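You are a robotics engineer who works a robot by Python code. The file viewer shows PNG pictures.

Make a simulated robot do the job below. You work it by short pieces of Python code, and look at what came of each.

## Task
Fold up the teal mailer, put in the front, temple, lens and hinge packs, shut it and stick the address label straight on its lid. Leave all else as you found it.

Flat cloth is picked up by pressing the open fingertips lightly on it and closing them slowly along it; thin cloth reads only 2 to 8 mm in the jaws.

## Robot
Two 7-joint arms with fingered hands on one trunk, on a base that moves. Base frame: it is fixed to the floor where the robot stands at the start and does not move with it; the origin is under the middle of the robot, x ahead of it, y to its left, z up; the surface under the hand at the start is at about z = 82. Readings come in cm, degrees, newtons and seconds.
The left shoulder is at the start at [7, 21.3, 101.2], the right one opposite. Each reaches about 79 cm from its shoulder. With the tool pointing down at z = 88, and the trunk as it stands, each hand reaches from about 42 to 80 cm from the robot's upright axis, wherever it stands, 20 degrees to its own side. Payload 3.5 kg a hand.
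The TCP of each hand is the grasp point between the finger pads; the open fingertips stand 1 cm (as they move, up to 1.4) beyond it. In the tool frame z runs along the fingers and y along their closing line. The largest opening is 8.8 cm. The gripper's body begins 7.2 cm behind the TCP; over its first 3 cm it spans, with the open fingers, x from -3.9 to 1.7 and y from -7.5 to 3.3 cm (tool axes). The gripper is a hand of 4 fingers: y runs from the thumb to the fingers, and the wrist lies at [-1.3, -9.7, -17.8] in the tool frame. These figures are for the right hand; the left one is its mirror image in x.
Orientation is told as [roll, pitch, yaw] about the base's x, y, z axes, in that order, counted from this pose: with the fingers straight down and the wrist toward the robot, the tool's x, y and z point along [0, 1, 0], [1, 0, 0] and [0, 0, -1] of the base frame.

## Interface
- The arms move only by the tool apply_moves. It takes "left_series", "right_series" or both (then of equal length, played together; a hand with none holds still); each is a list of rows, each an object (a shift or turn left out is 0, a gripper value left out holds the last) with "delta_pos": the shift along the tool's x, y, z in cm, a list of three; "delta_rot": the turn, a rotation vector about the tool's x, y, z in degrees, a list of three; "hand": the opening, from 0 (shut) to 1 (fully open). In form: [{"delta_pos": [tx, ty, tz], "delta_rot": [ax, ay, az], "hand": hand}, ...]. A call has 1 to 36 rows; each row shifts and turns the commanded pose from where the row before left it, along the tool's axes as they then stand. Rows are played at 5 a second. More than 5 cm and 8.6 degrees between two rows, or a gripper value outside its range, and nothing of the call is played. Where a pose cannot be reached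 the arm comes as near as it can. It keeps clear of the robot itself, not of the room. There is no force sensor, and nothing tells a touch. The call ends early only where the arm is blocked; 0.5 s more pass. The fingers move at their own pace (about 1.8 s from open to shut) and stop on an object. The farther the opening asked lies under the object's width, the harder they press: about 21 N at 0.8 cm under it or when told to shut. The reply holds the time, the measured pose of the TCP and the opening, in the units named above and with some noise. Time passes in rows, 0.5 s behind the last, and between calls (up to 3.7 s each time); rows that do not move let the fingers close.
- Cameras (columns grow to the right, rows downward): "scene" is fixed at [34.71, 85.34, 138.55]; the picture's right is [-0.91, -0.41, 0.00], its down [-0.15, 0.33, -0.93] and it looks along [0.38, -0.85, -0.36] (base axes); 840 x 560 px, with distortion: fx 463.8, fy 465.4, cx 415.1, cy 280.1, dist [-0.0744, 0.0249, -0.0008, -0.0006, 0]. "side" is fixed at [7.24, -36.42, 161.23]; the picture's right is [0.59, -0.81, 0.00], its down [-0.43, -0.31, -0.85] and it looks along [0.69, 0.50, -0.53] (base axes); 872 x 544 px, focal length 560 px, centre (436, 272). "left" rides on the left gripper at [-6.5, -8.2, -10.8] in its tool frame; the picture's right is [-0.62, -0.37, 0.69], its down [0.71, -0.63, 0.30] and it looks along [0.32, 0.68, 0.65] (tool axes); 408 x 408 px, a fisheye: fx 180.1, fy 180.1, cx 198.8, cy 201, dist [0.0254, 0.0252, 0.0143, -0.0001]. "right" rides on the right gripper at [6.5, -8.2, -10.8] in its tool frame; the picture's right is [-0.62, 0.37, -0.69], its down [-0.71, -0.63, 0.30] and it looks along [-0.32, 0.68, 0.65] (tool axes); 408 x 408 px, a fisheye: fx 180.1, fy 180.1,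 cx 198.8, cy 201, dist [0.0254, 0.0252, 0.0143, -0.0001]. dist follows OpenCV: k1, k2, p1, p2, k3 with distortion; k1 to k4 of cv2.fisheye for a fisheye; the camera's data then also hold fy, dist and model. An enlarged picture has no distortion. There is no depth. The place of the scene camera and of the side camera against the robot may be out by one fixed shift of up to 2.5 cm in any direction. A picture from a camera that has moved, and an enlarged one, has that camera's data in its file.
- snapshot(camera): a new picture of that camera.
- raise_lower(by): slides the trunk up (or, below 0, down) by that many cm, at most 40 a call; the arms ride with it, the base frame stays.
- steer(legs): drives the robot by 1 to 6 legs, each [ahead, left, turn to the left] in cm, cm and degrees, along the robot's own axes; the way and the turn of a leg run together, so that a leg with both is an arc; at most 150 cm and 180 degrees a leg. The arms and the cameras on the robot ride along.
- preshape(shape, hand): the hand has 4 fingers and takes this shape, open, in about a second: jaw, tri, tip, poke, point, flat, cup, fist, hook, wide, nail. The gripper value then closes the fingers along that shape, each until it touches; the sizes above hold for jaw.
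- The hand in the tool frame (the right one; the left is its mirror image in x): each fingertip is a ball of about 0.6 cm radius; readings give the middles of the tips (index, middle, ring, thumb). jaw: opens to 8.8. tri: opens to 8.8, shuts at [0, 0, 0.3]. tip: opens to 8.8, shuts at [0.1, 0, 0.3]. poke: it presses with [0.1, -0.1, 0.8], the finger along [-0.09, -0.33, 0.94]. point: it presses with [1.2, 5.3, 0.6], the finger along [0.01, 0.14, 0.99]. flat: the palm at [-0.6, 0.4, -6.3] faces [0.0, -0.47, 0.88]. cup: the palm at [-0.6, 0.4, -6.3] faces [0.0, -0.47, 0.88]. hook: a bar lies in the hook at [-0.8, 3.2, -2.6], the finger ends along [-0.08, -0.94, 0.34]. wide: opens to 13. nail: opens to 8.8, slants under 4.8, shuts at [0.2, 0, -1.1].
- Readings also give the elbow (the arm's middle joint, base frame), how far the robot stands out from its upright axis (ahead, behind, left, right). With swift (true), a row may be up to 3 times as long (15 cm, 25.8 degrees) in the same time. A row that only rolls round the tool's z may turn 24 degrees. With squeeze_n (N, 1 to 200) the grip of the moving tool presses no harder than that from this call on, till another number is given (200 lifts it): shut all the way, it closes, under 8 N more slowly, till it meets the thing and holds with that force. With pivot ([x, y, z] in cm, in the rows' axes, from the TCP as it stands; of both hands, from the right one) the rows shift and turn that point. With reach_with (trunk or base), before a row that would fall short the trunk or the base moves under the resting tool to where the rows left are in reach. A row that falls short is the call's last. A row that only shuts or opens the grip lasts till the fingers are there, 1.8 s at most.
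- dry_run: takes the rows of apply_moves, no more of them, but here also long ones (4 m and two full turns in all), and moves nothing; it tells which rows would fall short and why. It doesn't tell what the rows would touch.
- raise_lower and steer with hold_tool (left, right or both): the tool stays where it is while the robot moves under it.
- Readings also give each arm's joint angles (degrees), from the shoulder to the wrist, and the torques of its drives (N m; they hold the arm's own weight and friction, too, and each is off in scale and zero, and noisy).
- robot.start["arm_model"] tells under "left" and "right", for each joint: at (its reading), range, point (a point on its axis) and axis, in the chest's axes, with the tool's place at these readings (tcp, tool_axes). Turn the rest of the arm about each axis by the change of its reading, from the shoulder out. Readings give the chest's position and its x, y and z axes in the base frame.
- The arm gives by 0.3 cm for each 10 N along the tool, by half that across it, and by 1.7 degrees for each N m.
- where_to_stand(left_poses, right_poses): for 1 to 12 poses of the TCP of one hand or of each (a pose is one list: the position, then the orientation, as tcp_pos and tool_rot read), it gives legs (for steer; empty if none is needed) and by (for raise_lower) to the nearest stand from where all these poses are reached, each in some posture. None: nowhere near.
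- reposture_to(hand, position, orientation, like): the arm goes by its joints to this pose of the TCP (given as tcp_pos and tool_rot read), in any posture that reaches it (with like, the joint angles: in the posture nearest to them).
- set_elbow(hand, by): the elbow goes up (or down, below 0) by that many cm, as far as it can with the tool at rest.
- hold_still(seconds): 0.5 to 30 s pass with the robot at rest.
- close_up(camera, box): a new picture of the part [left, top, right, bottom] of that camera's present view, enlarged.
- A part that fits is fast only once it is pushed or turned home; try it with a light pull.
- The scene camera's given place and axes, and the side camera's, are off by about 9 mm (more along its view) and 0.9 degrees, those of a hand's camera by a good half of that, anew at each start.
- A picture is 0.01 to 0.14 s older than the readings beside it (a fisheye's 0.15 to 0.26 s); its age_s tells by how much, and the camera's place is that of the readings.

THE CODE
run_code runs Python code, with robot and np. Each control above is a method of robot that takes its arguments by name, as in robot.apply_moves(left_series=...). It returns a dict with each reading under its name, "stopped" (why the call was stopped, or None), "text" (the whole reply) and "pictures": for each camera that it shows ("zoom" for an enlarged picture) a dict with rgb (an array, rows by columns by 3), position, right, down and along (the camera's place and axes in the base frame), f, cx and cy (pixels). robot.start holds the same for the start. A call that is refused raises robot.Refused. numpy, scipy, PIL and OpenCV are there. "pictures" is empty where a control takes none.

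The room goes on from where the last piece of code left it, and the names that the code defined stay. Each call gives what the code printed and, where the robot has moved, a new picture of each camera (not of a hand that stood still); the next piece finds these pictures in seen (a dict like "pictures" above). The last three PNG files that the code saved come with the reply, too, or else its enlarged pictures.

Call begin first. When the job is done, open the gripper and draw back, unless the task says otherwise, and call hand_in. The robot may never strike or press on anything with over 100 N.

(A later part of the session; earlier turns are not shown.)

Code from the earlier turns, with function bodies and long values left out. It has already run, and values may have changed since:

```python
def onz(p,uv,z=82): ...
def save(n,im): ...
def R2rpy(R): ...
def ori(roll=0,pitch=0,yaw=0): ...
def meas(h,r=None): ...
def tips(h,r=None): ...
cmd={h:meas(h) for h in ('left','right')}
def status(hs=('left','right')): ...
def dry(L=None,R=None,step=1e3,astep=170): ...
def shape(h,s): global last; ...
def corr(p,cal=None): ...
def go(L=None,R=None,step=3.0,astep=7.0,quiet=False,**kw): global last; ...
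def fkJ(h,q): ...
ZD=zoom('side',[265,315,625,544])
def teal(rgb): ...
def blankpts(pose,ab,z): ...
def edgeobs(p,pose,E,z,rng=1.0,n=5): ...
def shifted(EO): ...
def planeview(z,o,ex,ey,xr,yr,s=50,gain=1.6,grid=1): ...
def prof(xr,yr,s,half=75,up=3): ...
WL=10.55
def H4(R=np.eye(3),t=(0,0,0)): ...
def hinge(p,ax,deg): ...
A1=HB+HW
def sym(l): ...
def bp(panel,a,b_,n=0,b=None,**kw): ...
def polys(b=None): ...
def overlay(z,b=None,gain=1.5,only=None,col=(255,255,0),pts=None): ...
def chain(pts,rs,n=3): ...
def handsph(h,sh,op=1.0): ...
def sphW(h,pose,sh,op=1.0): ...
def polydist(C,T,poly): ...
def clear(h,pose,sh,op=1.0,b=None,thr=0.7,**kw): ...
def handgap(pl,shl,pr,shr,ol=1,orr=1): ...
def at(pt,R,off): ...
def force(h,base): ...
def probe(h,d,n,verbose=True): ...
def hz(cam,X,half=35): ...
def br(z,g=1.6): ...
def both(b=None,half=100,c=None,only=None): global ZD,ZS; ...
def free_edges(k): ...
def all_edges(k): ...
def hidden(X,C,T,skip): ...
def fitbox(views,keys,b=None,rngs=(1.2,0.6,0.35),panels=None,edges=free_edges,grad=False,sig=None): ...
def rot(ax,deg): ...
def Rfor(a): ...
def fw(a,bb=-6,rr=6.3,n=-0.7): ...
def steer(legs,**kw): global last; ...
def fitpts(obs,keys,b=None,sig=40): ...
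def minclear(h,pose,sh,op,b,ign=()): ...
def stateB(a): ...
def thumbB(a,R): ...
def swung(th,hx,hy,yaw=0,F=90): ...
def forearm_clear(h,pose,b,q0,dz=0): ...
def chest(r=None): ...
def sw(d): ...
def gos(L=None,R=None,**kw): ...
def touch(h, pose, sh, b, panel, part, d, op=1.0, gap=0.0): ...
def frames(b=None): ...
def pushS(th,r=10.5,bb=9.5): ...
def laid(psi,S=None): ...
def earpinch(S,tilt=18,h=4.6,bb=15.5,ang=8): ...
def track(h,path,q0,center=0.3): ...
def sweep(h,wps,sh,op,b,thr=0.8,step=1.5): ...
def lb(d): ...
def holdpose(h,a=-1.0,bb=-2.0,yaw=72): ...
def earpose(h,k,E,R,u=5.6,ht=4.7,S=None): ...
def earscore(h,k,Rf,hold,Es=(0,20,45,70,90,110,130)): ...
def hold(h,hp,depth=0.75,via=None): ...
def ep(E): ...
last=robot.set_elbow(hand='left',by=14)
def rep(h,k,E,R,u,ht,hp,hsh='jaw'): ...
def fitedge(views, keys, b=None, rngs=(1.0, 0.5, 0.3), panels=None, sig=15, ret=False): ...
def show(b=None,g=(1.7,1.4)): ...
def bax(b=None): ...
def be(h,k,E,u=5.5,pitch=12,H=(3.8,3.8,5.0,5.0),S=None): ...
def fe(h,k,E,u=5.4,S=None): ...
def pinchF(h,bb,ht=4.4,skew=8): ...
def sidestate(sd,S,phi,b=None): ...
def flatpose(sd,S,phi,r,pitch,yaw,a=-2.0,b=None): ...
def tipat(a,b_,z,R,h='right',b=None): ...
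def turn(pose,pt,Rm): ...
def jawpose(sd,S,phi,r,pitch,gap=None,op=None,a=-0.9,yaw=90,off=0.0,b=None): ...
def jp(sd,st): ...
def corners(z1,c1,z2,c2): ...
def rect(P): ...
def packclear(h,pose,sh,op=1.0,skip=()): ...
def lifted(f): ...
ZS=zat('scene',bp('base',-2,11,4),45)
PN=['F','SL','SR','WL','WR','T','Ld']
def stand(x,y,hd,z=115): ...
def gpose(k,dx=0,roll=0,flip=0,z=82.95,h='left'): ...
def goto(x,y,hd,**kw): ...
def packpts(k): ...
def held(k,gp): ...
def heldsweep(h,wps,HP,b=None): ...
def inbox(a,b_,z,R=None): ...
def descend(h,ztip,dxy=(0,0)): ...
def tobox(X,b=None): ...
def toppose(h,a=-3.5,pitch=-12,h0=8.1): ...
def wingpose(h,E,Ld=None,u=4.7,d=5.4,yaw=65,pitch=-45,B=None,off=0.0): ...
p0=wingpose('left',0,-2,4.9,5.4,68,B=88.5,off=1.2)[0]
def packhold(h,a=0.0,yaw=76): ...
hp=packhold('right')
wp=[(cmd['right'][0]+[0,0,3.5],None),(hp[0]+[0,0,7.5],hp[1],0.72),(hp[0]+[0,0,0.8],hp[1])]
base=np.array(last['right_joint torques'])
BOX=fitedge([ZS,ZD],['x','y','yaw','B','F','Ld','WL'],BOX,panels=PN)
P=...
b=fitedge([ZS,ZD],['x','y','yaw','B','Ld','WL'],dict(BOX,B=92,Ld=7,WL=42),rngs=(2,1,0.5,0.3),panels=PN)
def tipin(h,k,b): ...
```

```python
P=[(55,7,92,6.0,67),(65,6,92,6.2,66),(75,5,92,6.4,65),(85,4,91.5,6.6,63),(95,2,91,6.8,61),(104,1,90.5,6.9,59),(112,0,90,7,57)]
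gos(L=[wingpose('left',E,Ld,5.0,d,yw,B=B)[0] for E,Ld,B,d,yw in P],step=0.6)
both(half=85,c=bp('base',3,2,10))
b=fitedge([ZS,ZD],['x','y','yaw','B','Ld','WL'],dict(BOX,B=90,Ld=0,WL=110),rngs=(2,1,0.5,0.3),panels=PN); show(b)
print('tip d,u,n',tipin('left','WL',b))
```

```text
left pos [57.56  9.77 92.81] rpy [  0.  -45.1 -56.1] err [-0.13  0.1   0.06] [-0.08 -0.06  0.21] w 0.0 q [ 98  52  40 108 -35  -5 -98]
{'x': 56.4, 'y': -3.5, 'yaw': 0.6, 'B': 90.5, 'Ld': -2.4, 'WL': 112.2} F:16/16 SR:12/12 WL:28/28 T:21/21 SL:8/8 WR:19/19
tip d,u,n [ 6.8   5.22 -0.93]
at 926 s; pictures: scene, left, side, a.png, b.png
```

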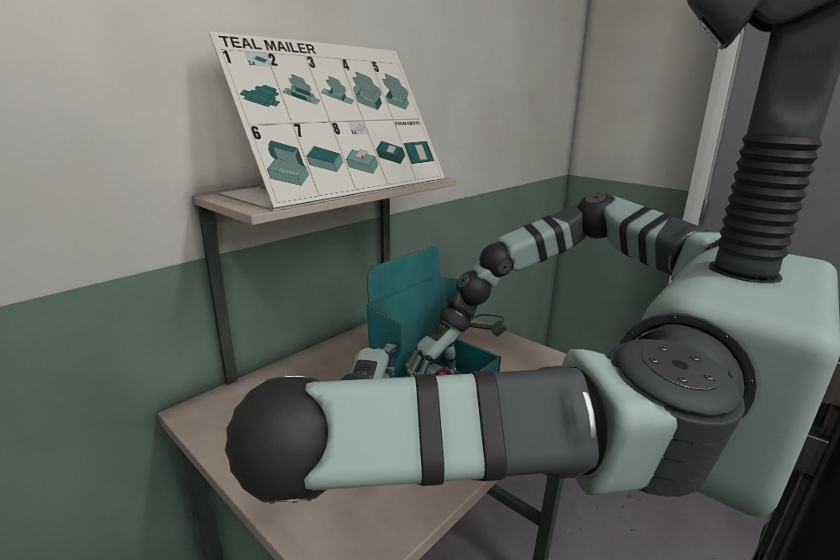

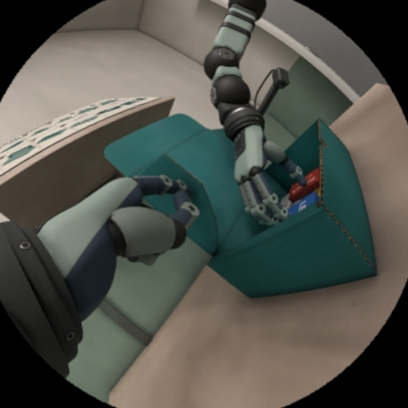

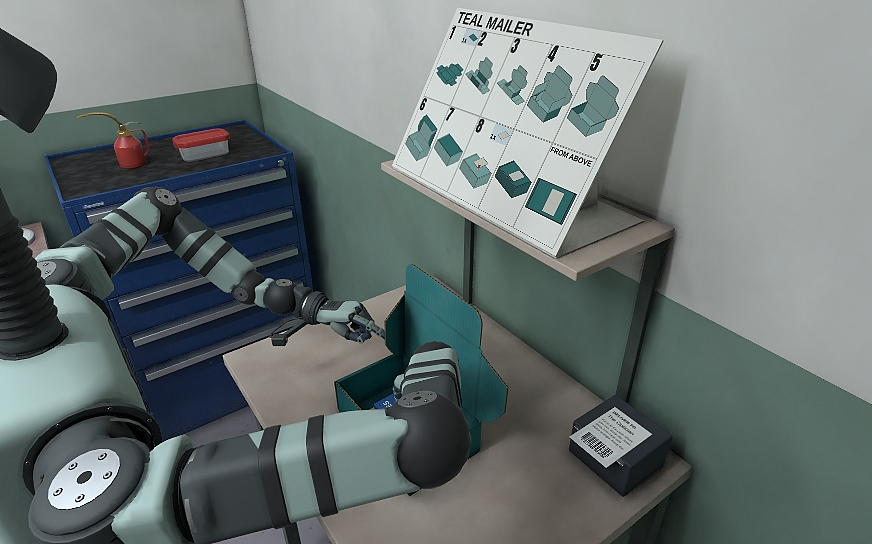

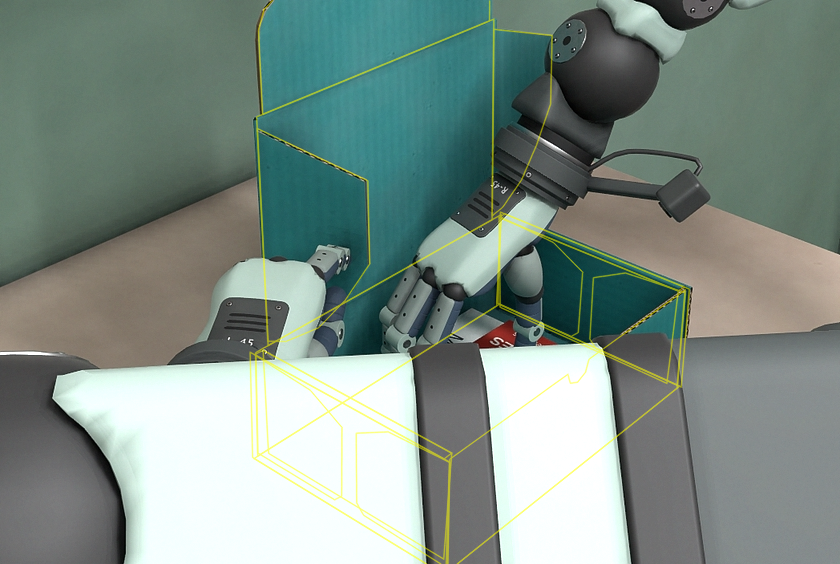

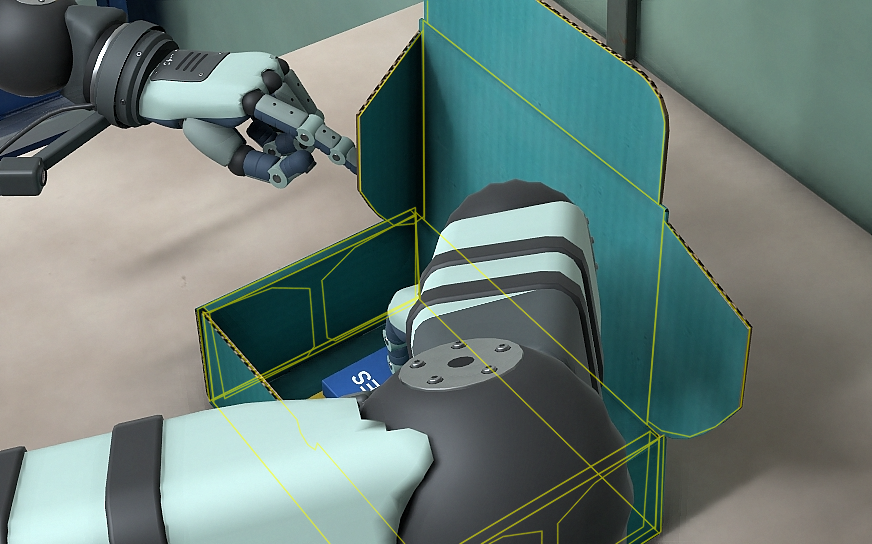

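```python
status()
import inspect
print(BOX); print(b)
both(b,14,None) if False else None
```

```text
left pos [57.56  9.77 92.81] rpy [  0.  -45.1 -56.1] err [-0.13  0.1   0.06] [-0.08 -0.06  0.21] w 0.0 q [ 98  52  40 108 -35  -5 -98]
right pos [56.86 -3.86 85.73] rpy [-0.4 -0.8 75.9] err [0.36 0.41 1.03] [ 0.68 -0.58 -0.05] w 6.22 q [ 99  30  62  92  28 -13 -97]
{'x': 56.408017316964404, 'y': -3.4584409483248595, 'yaw': 0.6895698288243819, 'z': 82.29, 'tx': 0, 'ty': 0, 'F': 90.5397453202728, 'B': 92.09055769107414, 'Ld': 0.6755765700942562, 'T': 0, 'WL': 2.288760988638094, 'WR': 0, 'EFL': 91.66367201582091, 'EFR': 89.92417246075202, 'EBL': 90.37773519869425, 'EBR': 89.03926027107426, 'SL': 90.36361041886842, 'SR': 91.17915643039474, 'UL': 90.0, 'UR': 90.0, 'IL': 90.0, 'IR': 90.0}
{'x': 56.38548267727739, 'y': -3.460911698813355, 'yaw': 0.6272625606079064, 'z': 82.29, 'tx': 0, 'ty': 0, 'F': 90.5397453202728, 'B': 90.48229389157048, 'Ld': -2.4307990330905893, 'T': 0, 'WL': 112.16105895880636, 'WR': 0, 'EFL': 91.66367201582091, 'EFR': 89.92417246075202, 'EBL': 90.37773519869425, 'EBR': 89.03926027107426, 'SL': 90.36361041886842, 'SR': 91.17915643039474, 'UL': 90.0, 'UR': 90.0, 'IL': 90.0, 'IR': 90.0}
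at 926 s; pictures: none, as the robot has not moved
```

```python
both(b); show(b)
```

```text
at 926 s; pictures: a.png, b.png
```

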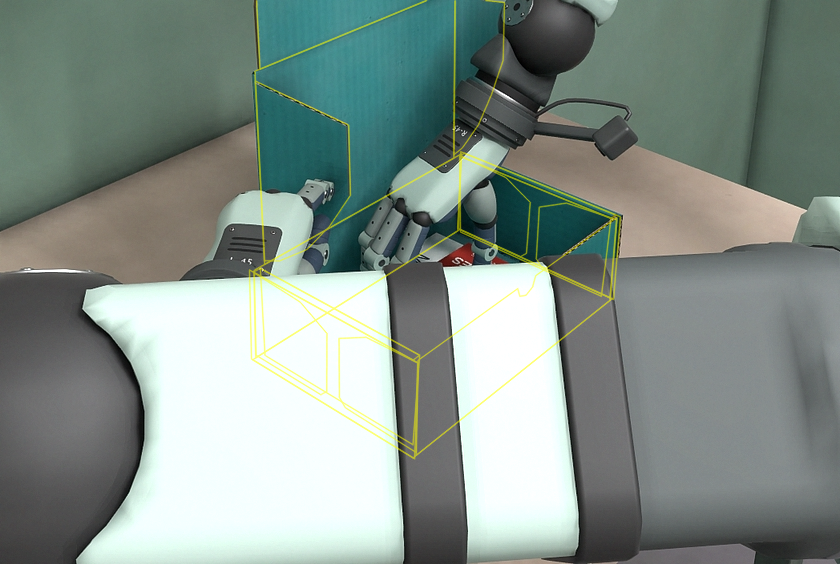

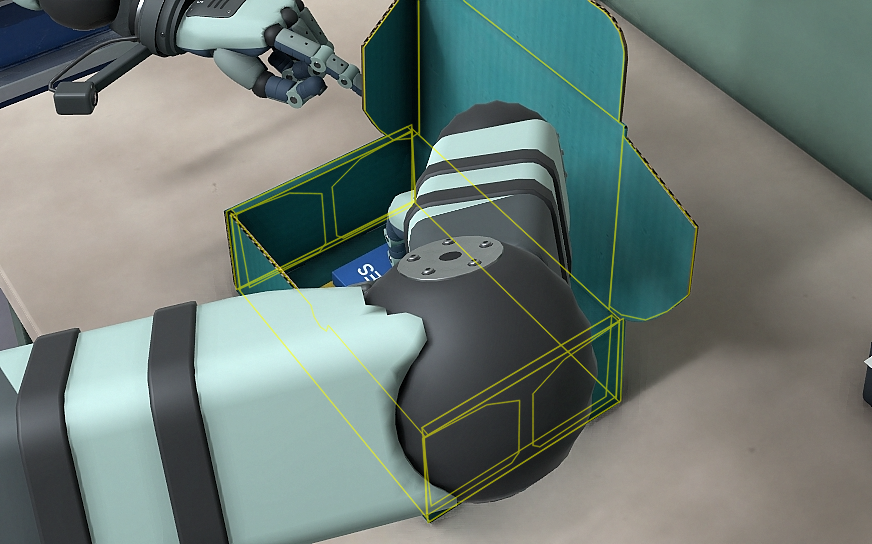

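```python
BOX.update({k:b[k] for k in('x','y','yaw')})
w=[wingpose('left',115,0,5.0,7,56,B=90)[0]]
gos(L=w,step=0.6,astep=3,quiet=True)
last=robot.hold_still(seconds=0.6)
w=[wingpose('left',E,Ld,5.0,d,yw,B=B)[0] for E,Ld,B,d,yw in[(104,0,90.5,6.9,59),(92,1,91,6.8,61),(80,1,92,6.6,63),(66,1,92,6.4,65)]]
gos(L=w,step=1.0,astep=4)
b=dict(BOX,WL=84); both(b,c=[60,-3.5,92]); b=fitedge([ZS,ZD],['x','y','yaw','B','Ld','WL','WR','T'],b,panels=PN); show(b)
```

```text
left pos [58.2  13.72 92.02] rpy [  0.  -45.  -64.1] err [-0.02  0.03  0.11] [ 0.   -0.    0.27] w 0.02 q [ 96  53  39  96 -37 -24 -94]
{'x': 56.4, 'y': -3.5, 'yaw': 0.8, 'B': 90.6, 'Ld': -0.3, 'WL': 81.0, 'WR': 2.0, 'T': 1.0} F:19/19 SR:13/13 WL:33/33 T:35/35 SL:8/8 WR:19/19
at 931 s; pictures: scene, left, side, a.png, b.png
```

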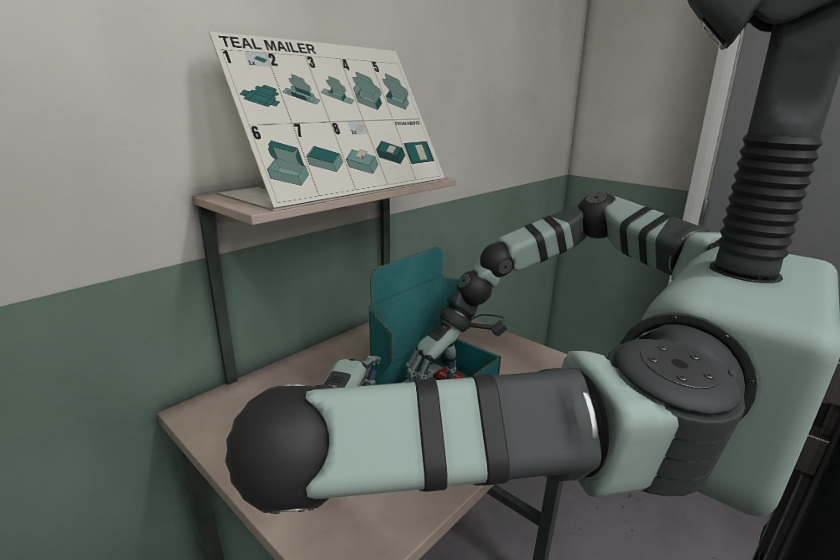

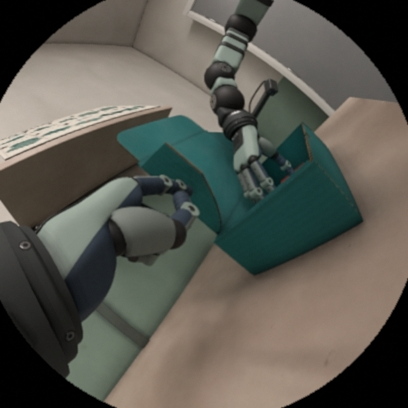

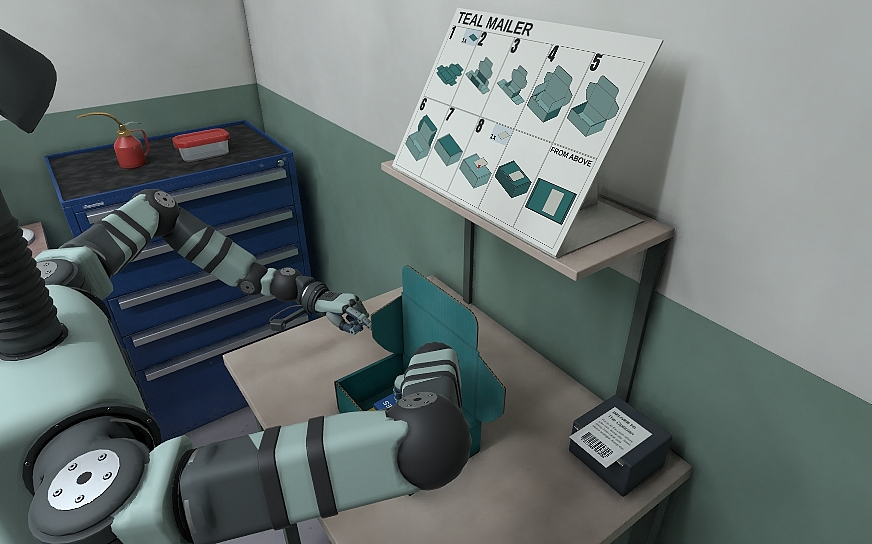

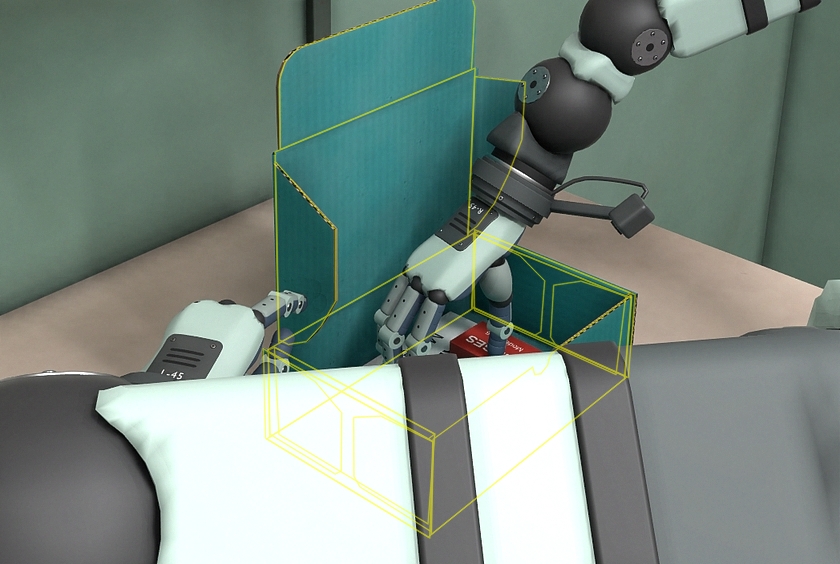

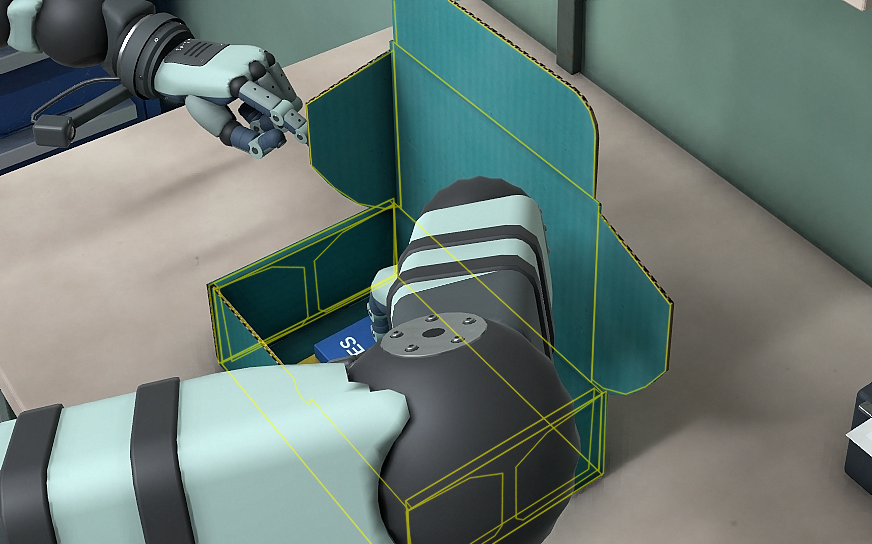

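```python
seq=[(80,1,92,6.6,63),(92,1,91,6.8,61),(104,0,90.5,6.9,59),(113,0,90,7,57),(120,-0.5,90,7,55)]
w=[wingpose('left',E,Ld,5.0,d,yw,B=B)[0] for E,Ld,B,d,yw in seq]
print(handgap(w[-1],'point',meas('right'),'jaw',1,0.72), clear('left',w[-1],'point',b=wingpose('left',120,-0.5,5.0,7,55,B=90)[1]))
gos(L=w,step=0.7,astep=3,quiet=True)
last=robot.hold_still(seconds=0.5)
b=dict(BOX,WL=120,Ld=-2,B=90.5); both(b,c=[60,-3.5,92]); b=fitedge([ZS,ZD],['x','y','yaw','B','Ld','WL','WR','T'],b,panels=PN)
w=[wingpose('left',E,Ld,5.0,d,yw,B=B)[0] for E,Ld,B,d,yw in[(112,0,90,7,57),(104,0,90.5,6.9,59),(92,1,91,6.8,61),(80,1,92,6.6,63),(66,1,92,6.4,65)]]
gos(L=w,step=1.0,astep=4)
b=dict(b,WL=85,Ld=0); both(b,c=[60,-3.5,92]); b=fitedge([ZS,ZD],['x','y','yaw','B','Ld','WL','WR','T'],b,panels=PN); show(b)
```

```text
(6.7, 'index', 'palm') {'index-WL': -0.0}
{'x': 56.4, 'y': -3.5, 'yaw': 0.8, 'B': 89.6, 'Ld': -0.0, 'WL': 118.9, 'WR': 2.3, 'T': 0.4} F:15/15 SR:11/11 WL:29/29 T:32/32 SL:8/8 WR:18/19
left pos [58.17 13.79 91.92] rpy [ -0.1 -44.9 -64.3] err [-0.05  0.1   0.01] [0.06 0.11 0.  ] w 8.04 q [ 97  53  38  96 -38 -24 -94]
{'x': 56.4, 'y': -3.5, 'yaw': 0.8, 'B': 90.3, 'Ld': -0.0, 'WL': 85.7, 'WR': 2.1, 'T': 0.7} F:18/18 SR:12/13 WL:34/34 T:34/34 SL:8/8 WR:19/19
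at 935 s; pictures: scene, left, side, a.png, b.png
```

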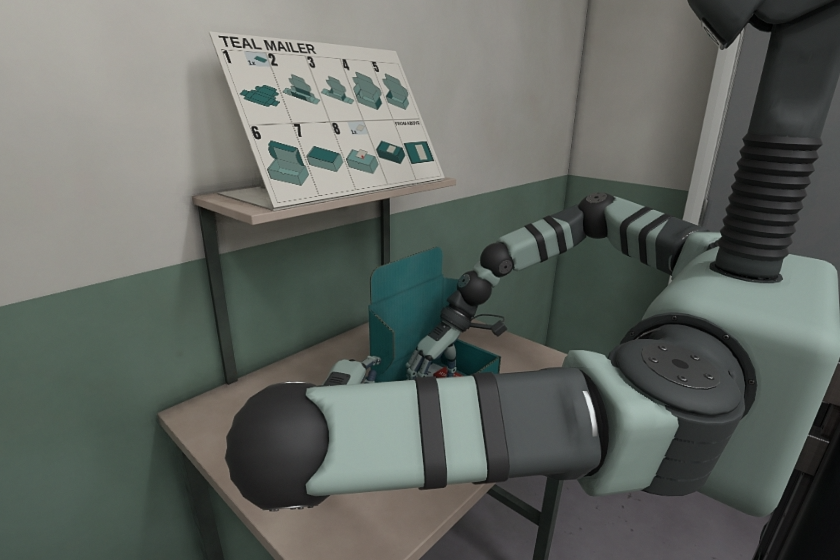

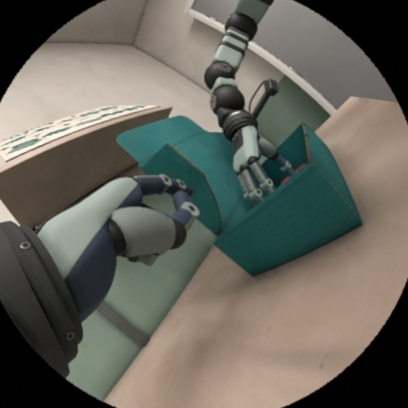

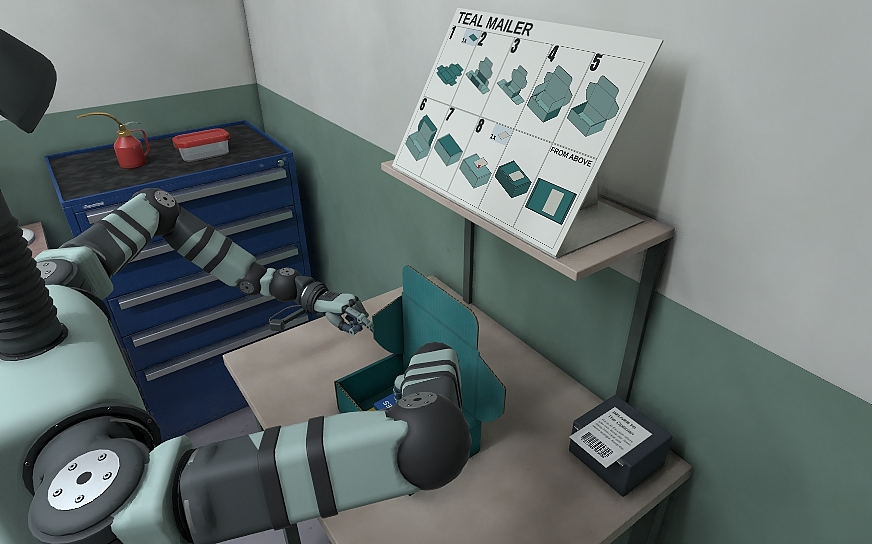

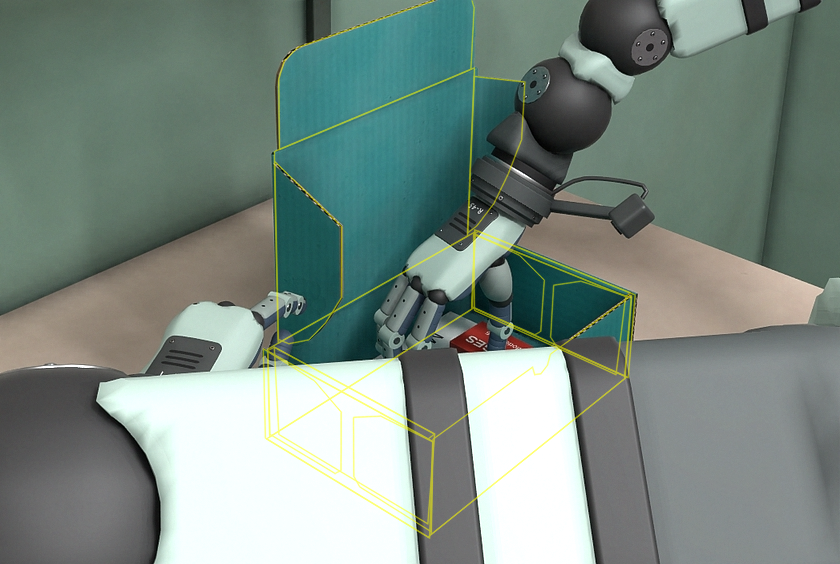

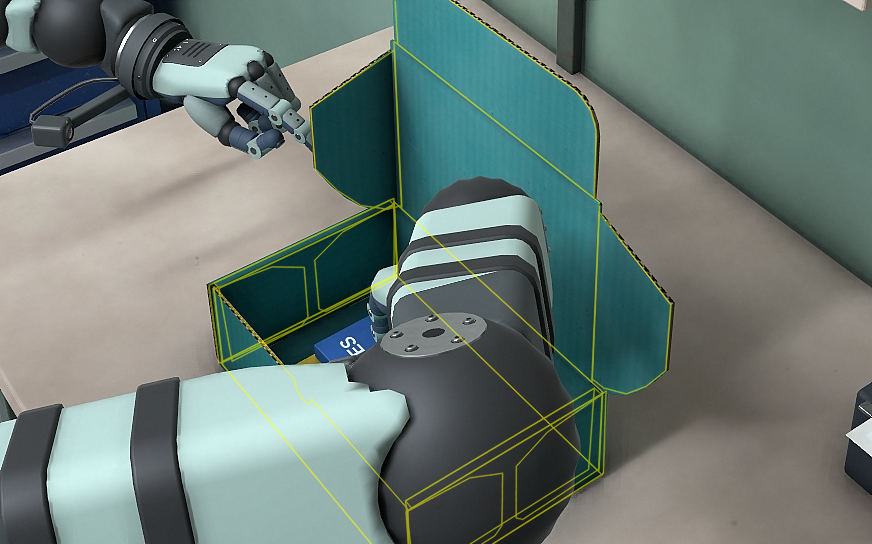

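```python
BOX.update({k:b[k] for k in('x','y','yaw','B','Ld','WL','WR','T')})
pl,Rl=cmd['left']; pr,Rr=cmd['right']
wl=[(pl+[-4,5,3],Rl),(pl+[-9,6,10],Rl)]
wr=[(pr+[0,0,2],Rr),(pr+[-0.5,0,10.5],Rr),(pr+[-6,-9,15],Rr)]
print(sweep('left',wl,'point',1,BOX),sweep('right',wr,'jaw',0.72,BOX))
gos(R=wr[:1],step=0.7,quiet=True)
gos(L=wl,R=wr[1:],step=2.5)
both(BOX,c=[58,-3.5,88]); 
zz=hz('right',bp('base',0,0,2),70); save('c.png',br(zz['rgb'],1.6) if False else overlay(zz,BOX,1.6))
```

```text
{} {}
left pos [ 49.2   19.53 102.14] rpy [ -0.3 -44.8 -64.2] err [-0.02 -0.15  0.23] [ 0.09  0.28 -0.04] w 8.04 q [ 140   86   25  121   -2  -31 -102]
right pos [ 50.68 -13.4   99.75] rpy [ 0.2 -0.1 75.8] err [ 0.18 -0.14  0.05] [ 0.15  0.17 -0.15] w 6.51 q [123  53  64 114  44 -25 -93]
at 940 s; pictures: scene, right, left, side, a.png, b.png, c.png
```

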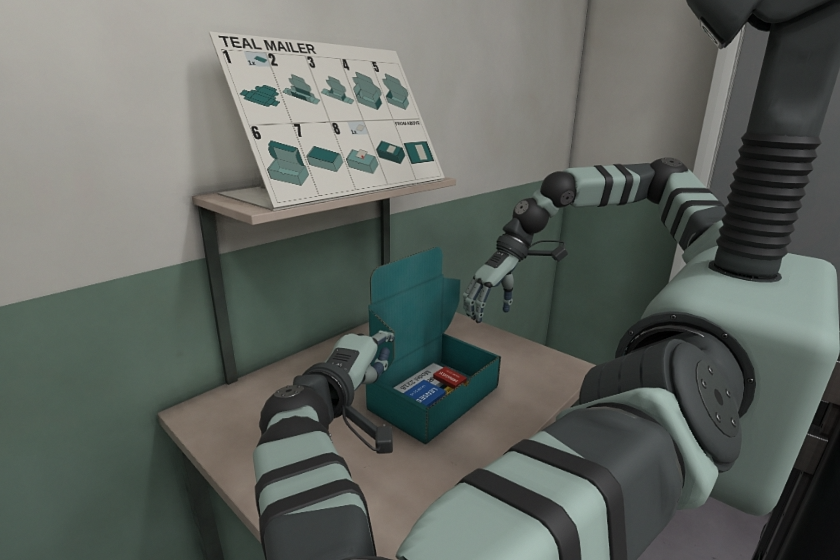

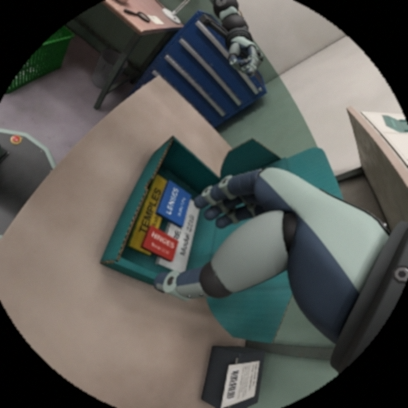

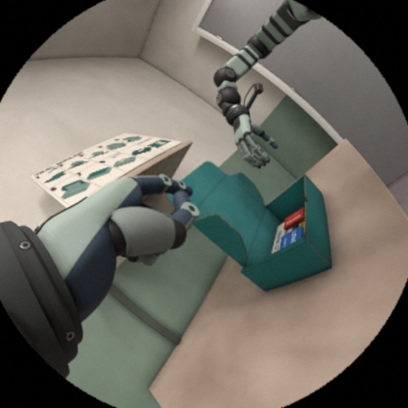

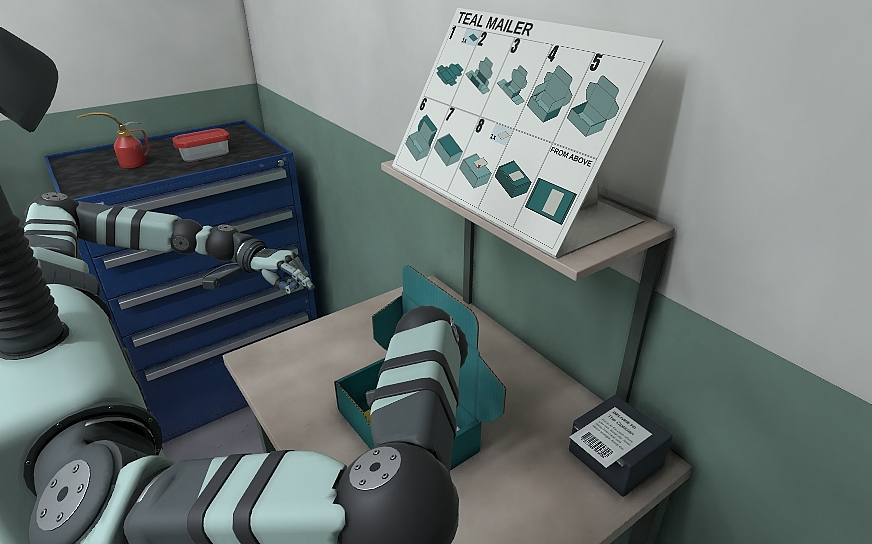

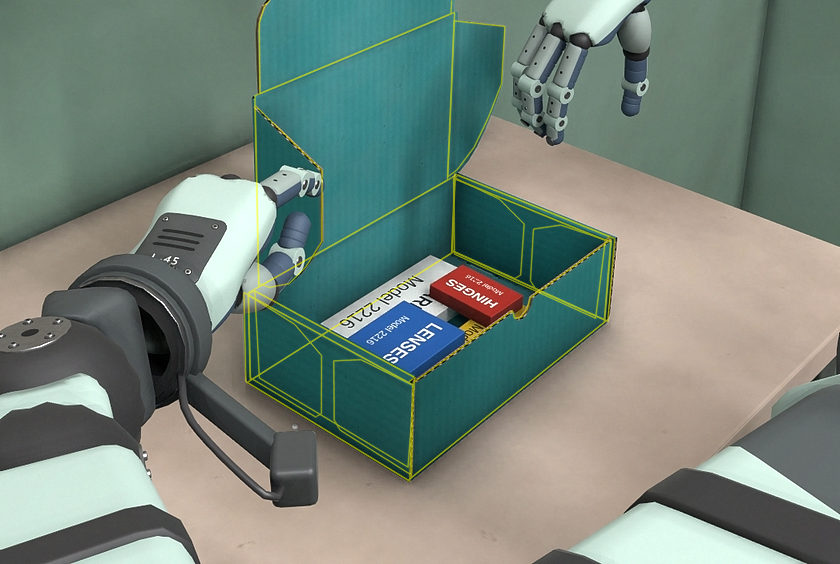

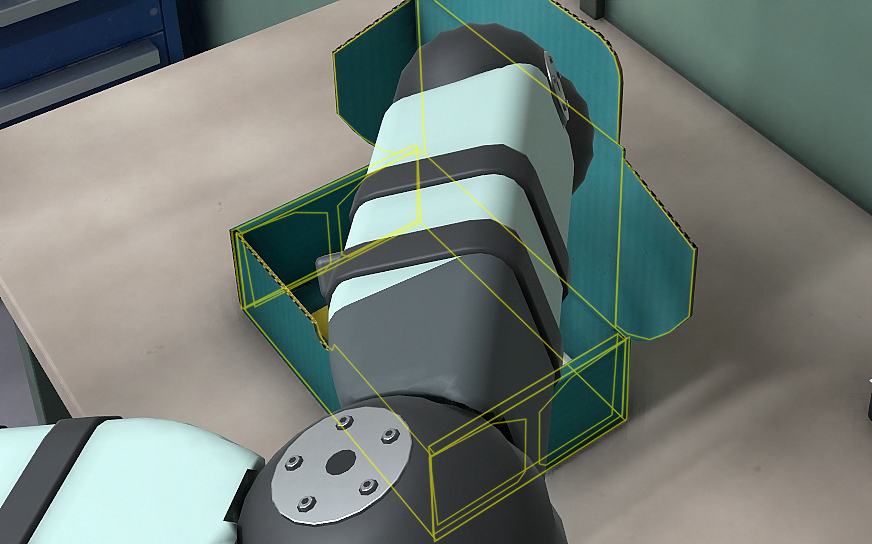

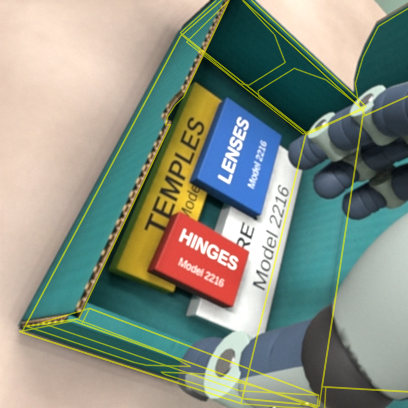

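```python
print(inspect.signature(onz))
q=corr(zz) if 'corrected' not in zz else zz
for nm,cs in (('H',[(180,212),(249,249),(233,308),(158,275)]),('L',[(229,97),(282,137),(257,213),(198,174)])):
    print(nm,[np.round(tobox(onz(q,c,84.75))[:2],1).tolist() for c in cs])
for a in(0,-0.7):
  for yw in(76,68,60):
    hp=packhold('left',a,yw)
    t=np.array([[-0.5,0.6+4.35*.72,.2],[0.9,0.6+4.4*.72,.3],[2.3,0.6+4.4*.72,0],[0,-0.7-4.3*.72,.2]])
    print(a,yw,clear('left',hp,'jaw',0.72,thr=2.0),[np.round(tobox(hp[0]+hp[1]@v)[:2],1).tolist() for v in t])
```

```text
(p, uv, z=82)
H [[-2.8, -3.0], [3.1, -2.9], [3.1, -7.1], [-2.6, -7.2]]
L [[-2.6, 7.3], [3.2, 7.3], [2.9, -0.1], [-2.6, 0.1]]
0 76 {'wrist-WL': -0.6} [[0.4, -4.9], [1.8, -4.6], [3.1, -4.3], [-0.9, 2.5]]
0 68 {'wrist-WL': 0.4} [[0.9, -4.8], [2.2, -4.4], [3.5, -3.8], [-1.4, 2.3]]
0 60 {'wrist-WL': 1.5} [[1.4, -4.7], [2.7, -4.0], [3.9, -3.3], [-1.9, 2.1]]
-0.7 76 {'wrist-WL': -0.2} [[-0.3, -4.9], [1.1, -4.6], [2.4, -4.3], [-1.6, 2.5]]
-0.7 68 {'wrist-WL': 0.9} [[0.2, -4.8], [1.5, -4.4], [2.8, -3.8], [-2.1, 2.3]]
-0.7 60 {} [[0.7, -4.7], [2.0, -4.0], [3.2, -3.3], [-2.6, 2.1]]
at 940 s; pictures: none, as the robot has not moved
```

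```python
ea,eb=bax()
r0=wingpose('right',0,-2,4.9,5.4,68,off=1.2)[0]
print('r0',r0[0],R2rpy(r0[1]))
pre=(r0[0]+[-6,-9,5],r0[1])
gos(R=[(cmd['right'][0]+[0,-10,1],None),pre],step=3)
shape('right','point'); shape('left','jaw')
hp=packhold('left',-0.4,66); hp=(hp[0]-0.4*eb,hp[1])
wl=[(hp[0]+[-4,6,17],hp[1],0.72),(hp[0]+[-2,0,11],hp[1],0.72),(hp[0]+[0,0,6],hp[1]),(hp[0]+[0,0,1.0],hp[1])]
print(sweep('left',wl,'jaw',0.8,BOX,thr=1.2))
gos(L=wl,step=2.5)
print([np.round(tobox(t),1).tolist() for t in tips('left')])
```

```text
r0 [ 65.8  -22.71  91.09] [  0.  -45.   68.8]
right pos [ 59.95 -31.95  95.9 ] rpy [  0.1 -45.1  68.6] err [ 0.15 -0.24 -0.19] [ 0.12  0.03 -0.13] w 6.51 q [ 76  69  80  68 -12 -68 -99]
right point [[1.21, 5.51, -0.11], [-0.81, -0.62, -4.64], [-2.12, -0.9, -4.78], [1.54, 2.79, -2.37]] None
left jaw [[-0.54, 4.89, 0.2], [0.98, 4.55, 0.45], [2.31, 4.19, 0.13], [-0.06, -4.68, 0.22]] None
{}
left pos [56.22 -5.18 86.77] rpy [ -0.3   0.  -65.3] err [ 0.2  -0.09  0.12] [-0.13  0.27 -0.1 ] w 6.24 q [112   6  42  92   9  -5 -63]
[[0.8, -5.3, 4.1], [2.2, -4.7, 4.2], [3.4, -4.2, 4.5], [-1.8, 1.8, 4.3]]
at 950 s; pictures: scene, right, left, side
```

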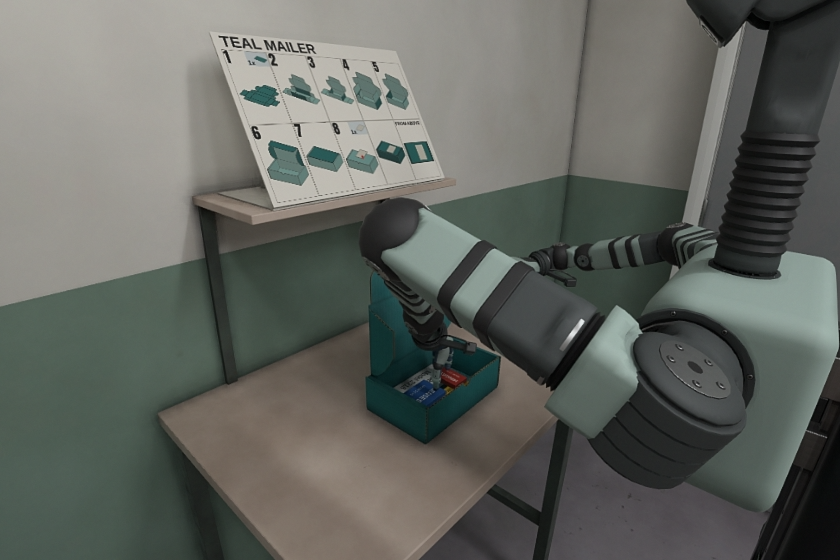

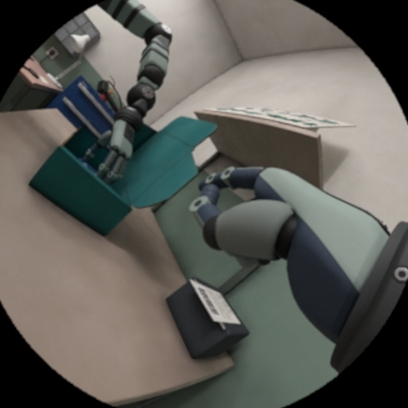

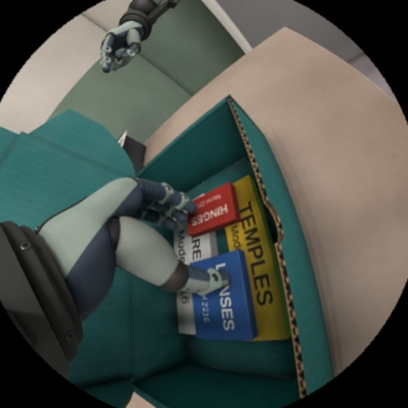

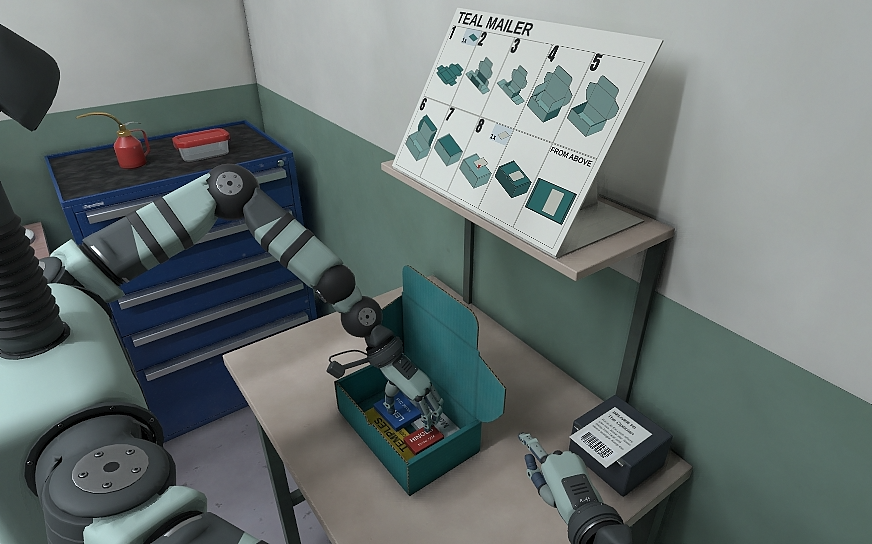

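```python
baseL=np.array(last['left_joint torques'])
go(L=[(hp[0]-[0,0,0.9],hp[1])],step=0.5); print('press',force('left',baseL),tips('left')[:,2])
w=[wingpose('right',0,-2,10,5.6,68,off=1.2)[0],wingpose('right',0,-2,4.9,5.4,68,off=1.2)[0]]
print(sweep('right',w,'point',1,BOX,thr=1.0))
seq=[(3,1,92,5.6,68,.4),(10,4,92,5.6,68,.3),(18,6,92,5.6,68,.1),(26,7,92,5.6,68,0),(36,7,92,5.7,68,0),(45,7,92,5.8,68,0),(55,7,92,6,67,0),(65,6,92,6.2,66,0),(75,5,92,6.4,65,0),(85,4,91.5,6.6,63,0),(95,2,91,6.8,61,0),(104,1,90.5,6.9,59,0),(112,0,90,7,57,0),(120,-.5,90,7,55,0)]
WP=[wingpose('right',E,Ld,5.0,d,yw,B=B,off=o) for E,Ld,B,d,yw,o in seq]
print(dry(R=w+[x[0] for x in WP])[:300])
for s_,(p_,S) in zip(seq,WP): print(s_[0],clear('right',p_,'point',b=S),handgap(meas('left'),'jaw',p_,'point',0.72,1))
gos(R=w,step=2)
b=dict(BOX); both(b,c=[60,-6,92]); b=fitedge([ZS,ZD],['x','y','yaw','B','Ld','WL','WR','T'],b,panels=PN); show(b); print(tipin('right','WR',b))
```

```text
left pos [56.13 -5.39 85.61] rpy [  0.2  -1.  -65.2] err [ 0.11 -0.3   0.86] [-0.82 -0.6   0.  ] w 6.12 q [110   6  42  91   8  -4 -64]
press [ 0.91 -0.82 15.4 ] [85.25 85.4  85.76 85.39]
{'index-WR': 0.9}
every row is in reach
right fingertips at the last pose, as now bent (base frame): [[63.2, 2.4, 96.5], [58.4, -3.8, 95.8], [58.9, -5.1, 95.9], [60.2, 0.5, 96.3]]
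3 {'index-WR': -0.0} (11.9, 'ring f', 'index')
10 {'index-WR': 0.2} (11.5, 'mid', 'index')
18 {'index-WR': 0.1} (11.0, 'index', 'index')
26 {'index-WR': -0.0} (10.5, 'index', 'index')
36 {'index-WR': -0.0} (9.9, 'index', 'index')
45 {'index-WR': -0.0} (9.4, 'index', 'index')
55 {'index-WR': -0.0} (8.7, 'index', 'index')
65 {'index-WR': -0.0} (8.1, 'index', 'index')
75 {'index-WR': -0.0} (7.4, 'palm', 'index')
85 {'index-WR': -0.0} (6.7, 'palm', 'index')
95 {'index-WR': -0.0} (6.1, 'palm', 'index')
104 {'index-WR': -0.0} (5.6, 'palm', 'index')
112 {'index-WR': -0.0} (5.3, 'palm', 'index')
120 {'index-WR': -0.0} (5.0, 'palm', 'index')
right pos [ 65.81 -22.78  91.04] rpy [  0.  -45.1  68.6] err [ 0.01 -0.07 -0.05] [ 0.09 -0.04 -0.2 ] w 8.08 q [ 72  52  81  58 -15 -59 -99]
{'x': 56.4, 'y': -3.5, 'yaw': 0.8, 'B': 91.4, 'Ld': -1.7, 'WL': 84.8, 'WR': 1.2, 'T': 0.6} F:44/44 SL:24/24 SR:20/20 WL:23/23 WR:20/20 T:21/21
[ 5.29  4.91 -2.34]
at 954 s; pictures: scene, right, left, side, a.png, b.png
```

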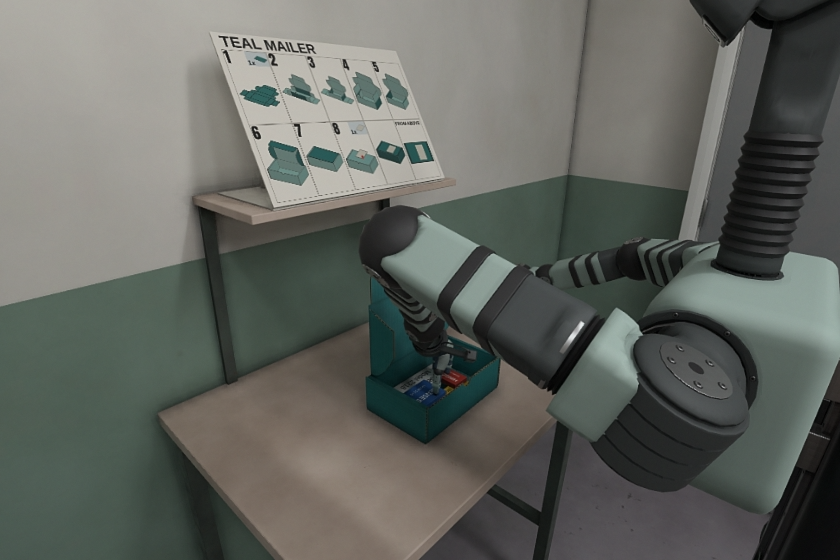

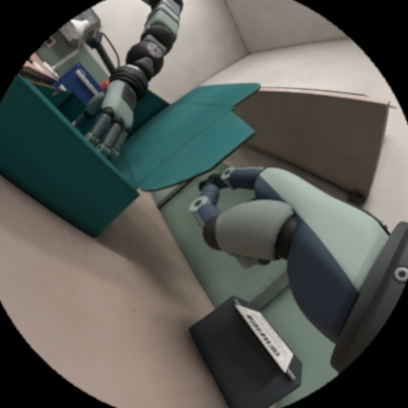

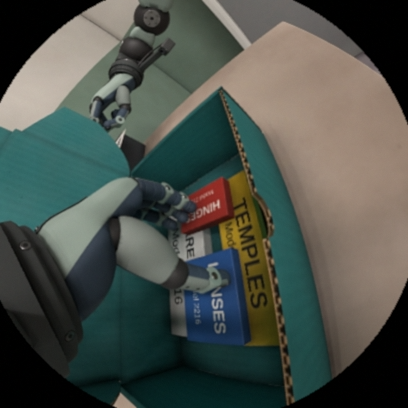

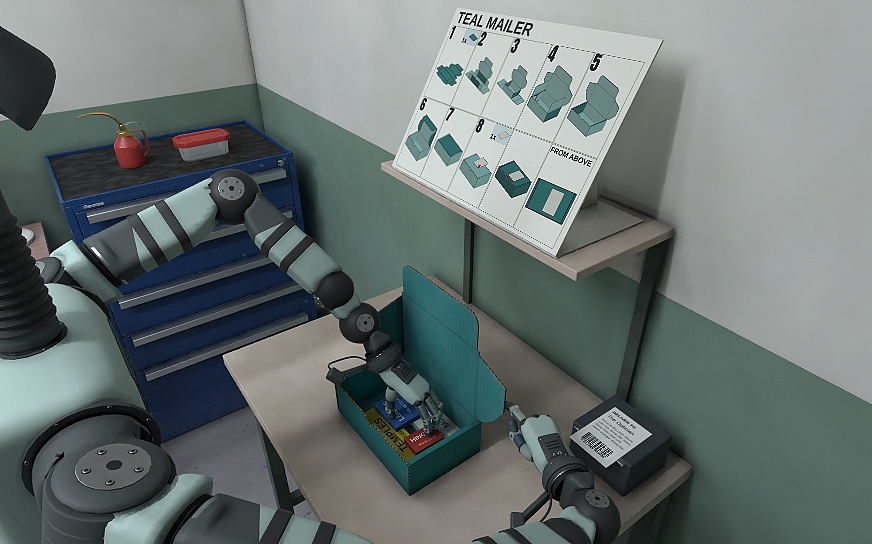

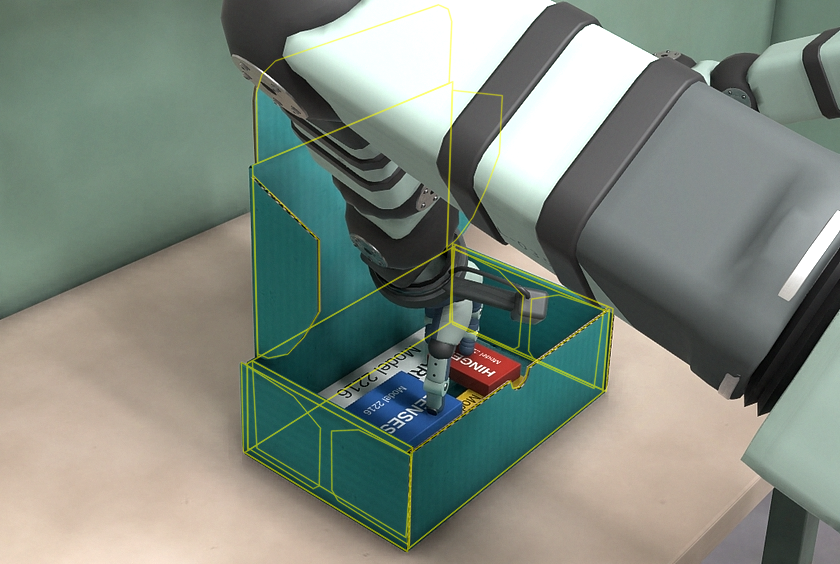

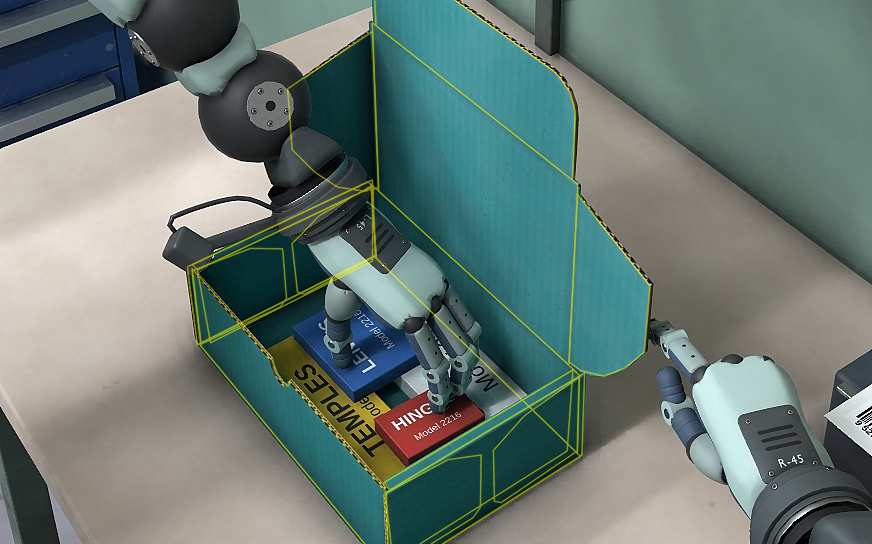

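```python
gos(R=[x[0] for x in WP[:7]],step=0.6,astep=3)
b=dict(b,WR=52,Ld=6,B=92); both(b,c=[60,-6,92]); b=fitedge([ZS,ZD],['x','y','yaw','B','Ld','WL','WR','T'],b,panels=PN); show(b); print(tipin('right','WR',b))
```

```text
right pos [ 58.97 -21.55  91.  ] rpy [  0.5 -45.1  67.2] err [ 0.13 -0.2  -0.1 ] [ 0.23  0.29 -0.25] w 8.08 q [  73   66   76   84  -13  -47 -105]
{'x': 56.4, 'y': -3.5, 'yaw': 0.8, 'B': 91.3, 'Ld': 8.4, 'WL': 84.5, 'WR': 53.9, 'T': 0.6} F:44/44 SL:23/23 SR:12/12 WL:17/17 WR:12/12 T:25/25
[ 5.91  5.03 -0.77]
at 958 s; pictures: scene, right, side, a.png, b.png
```

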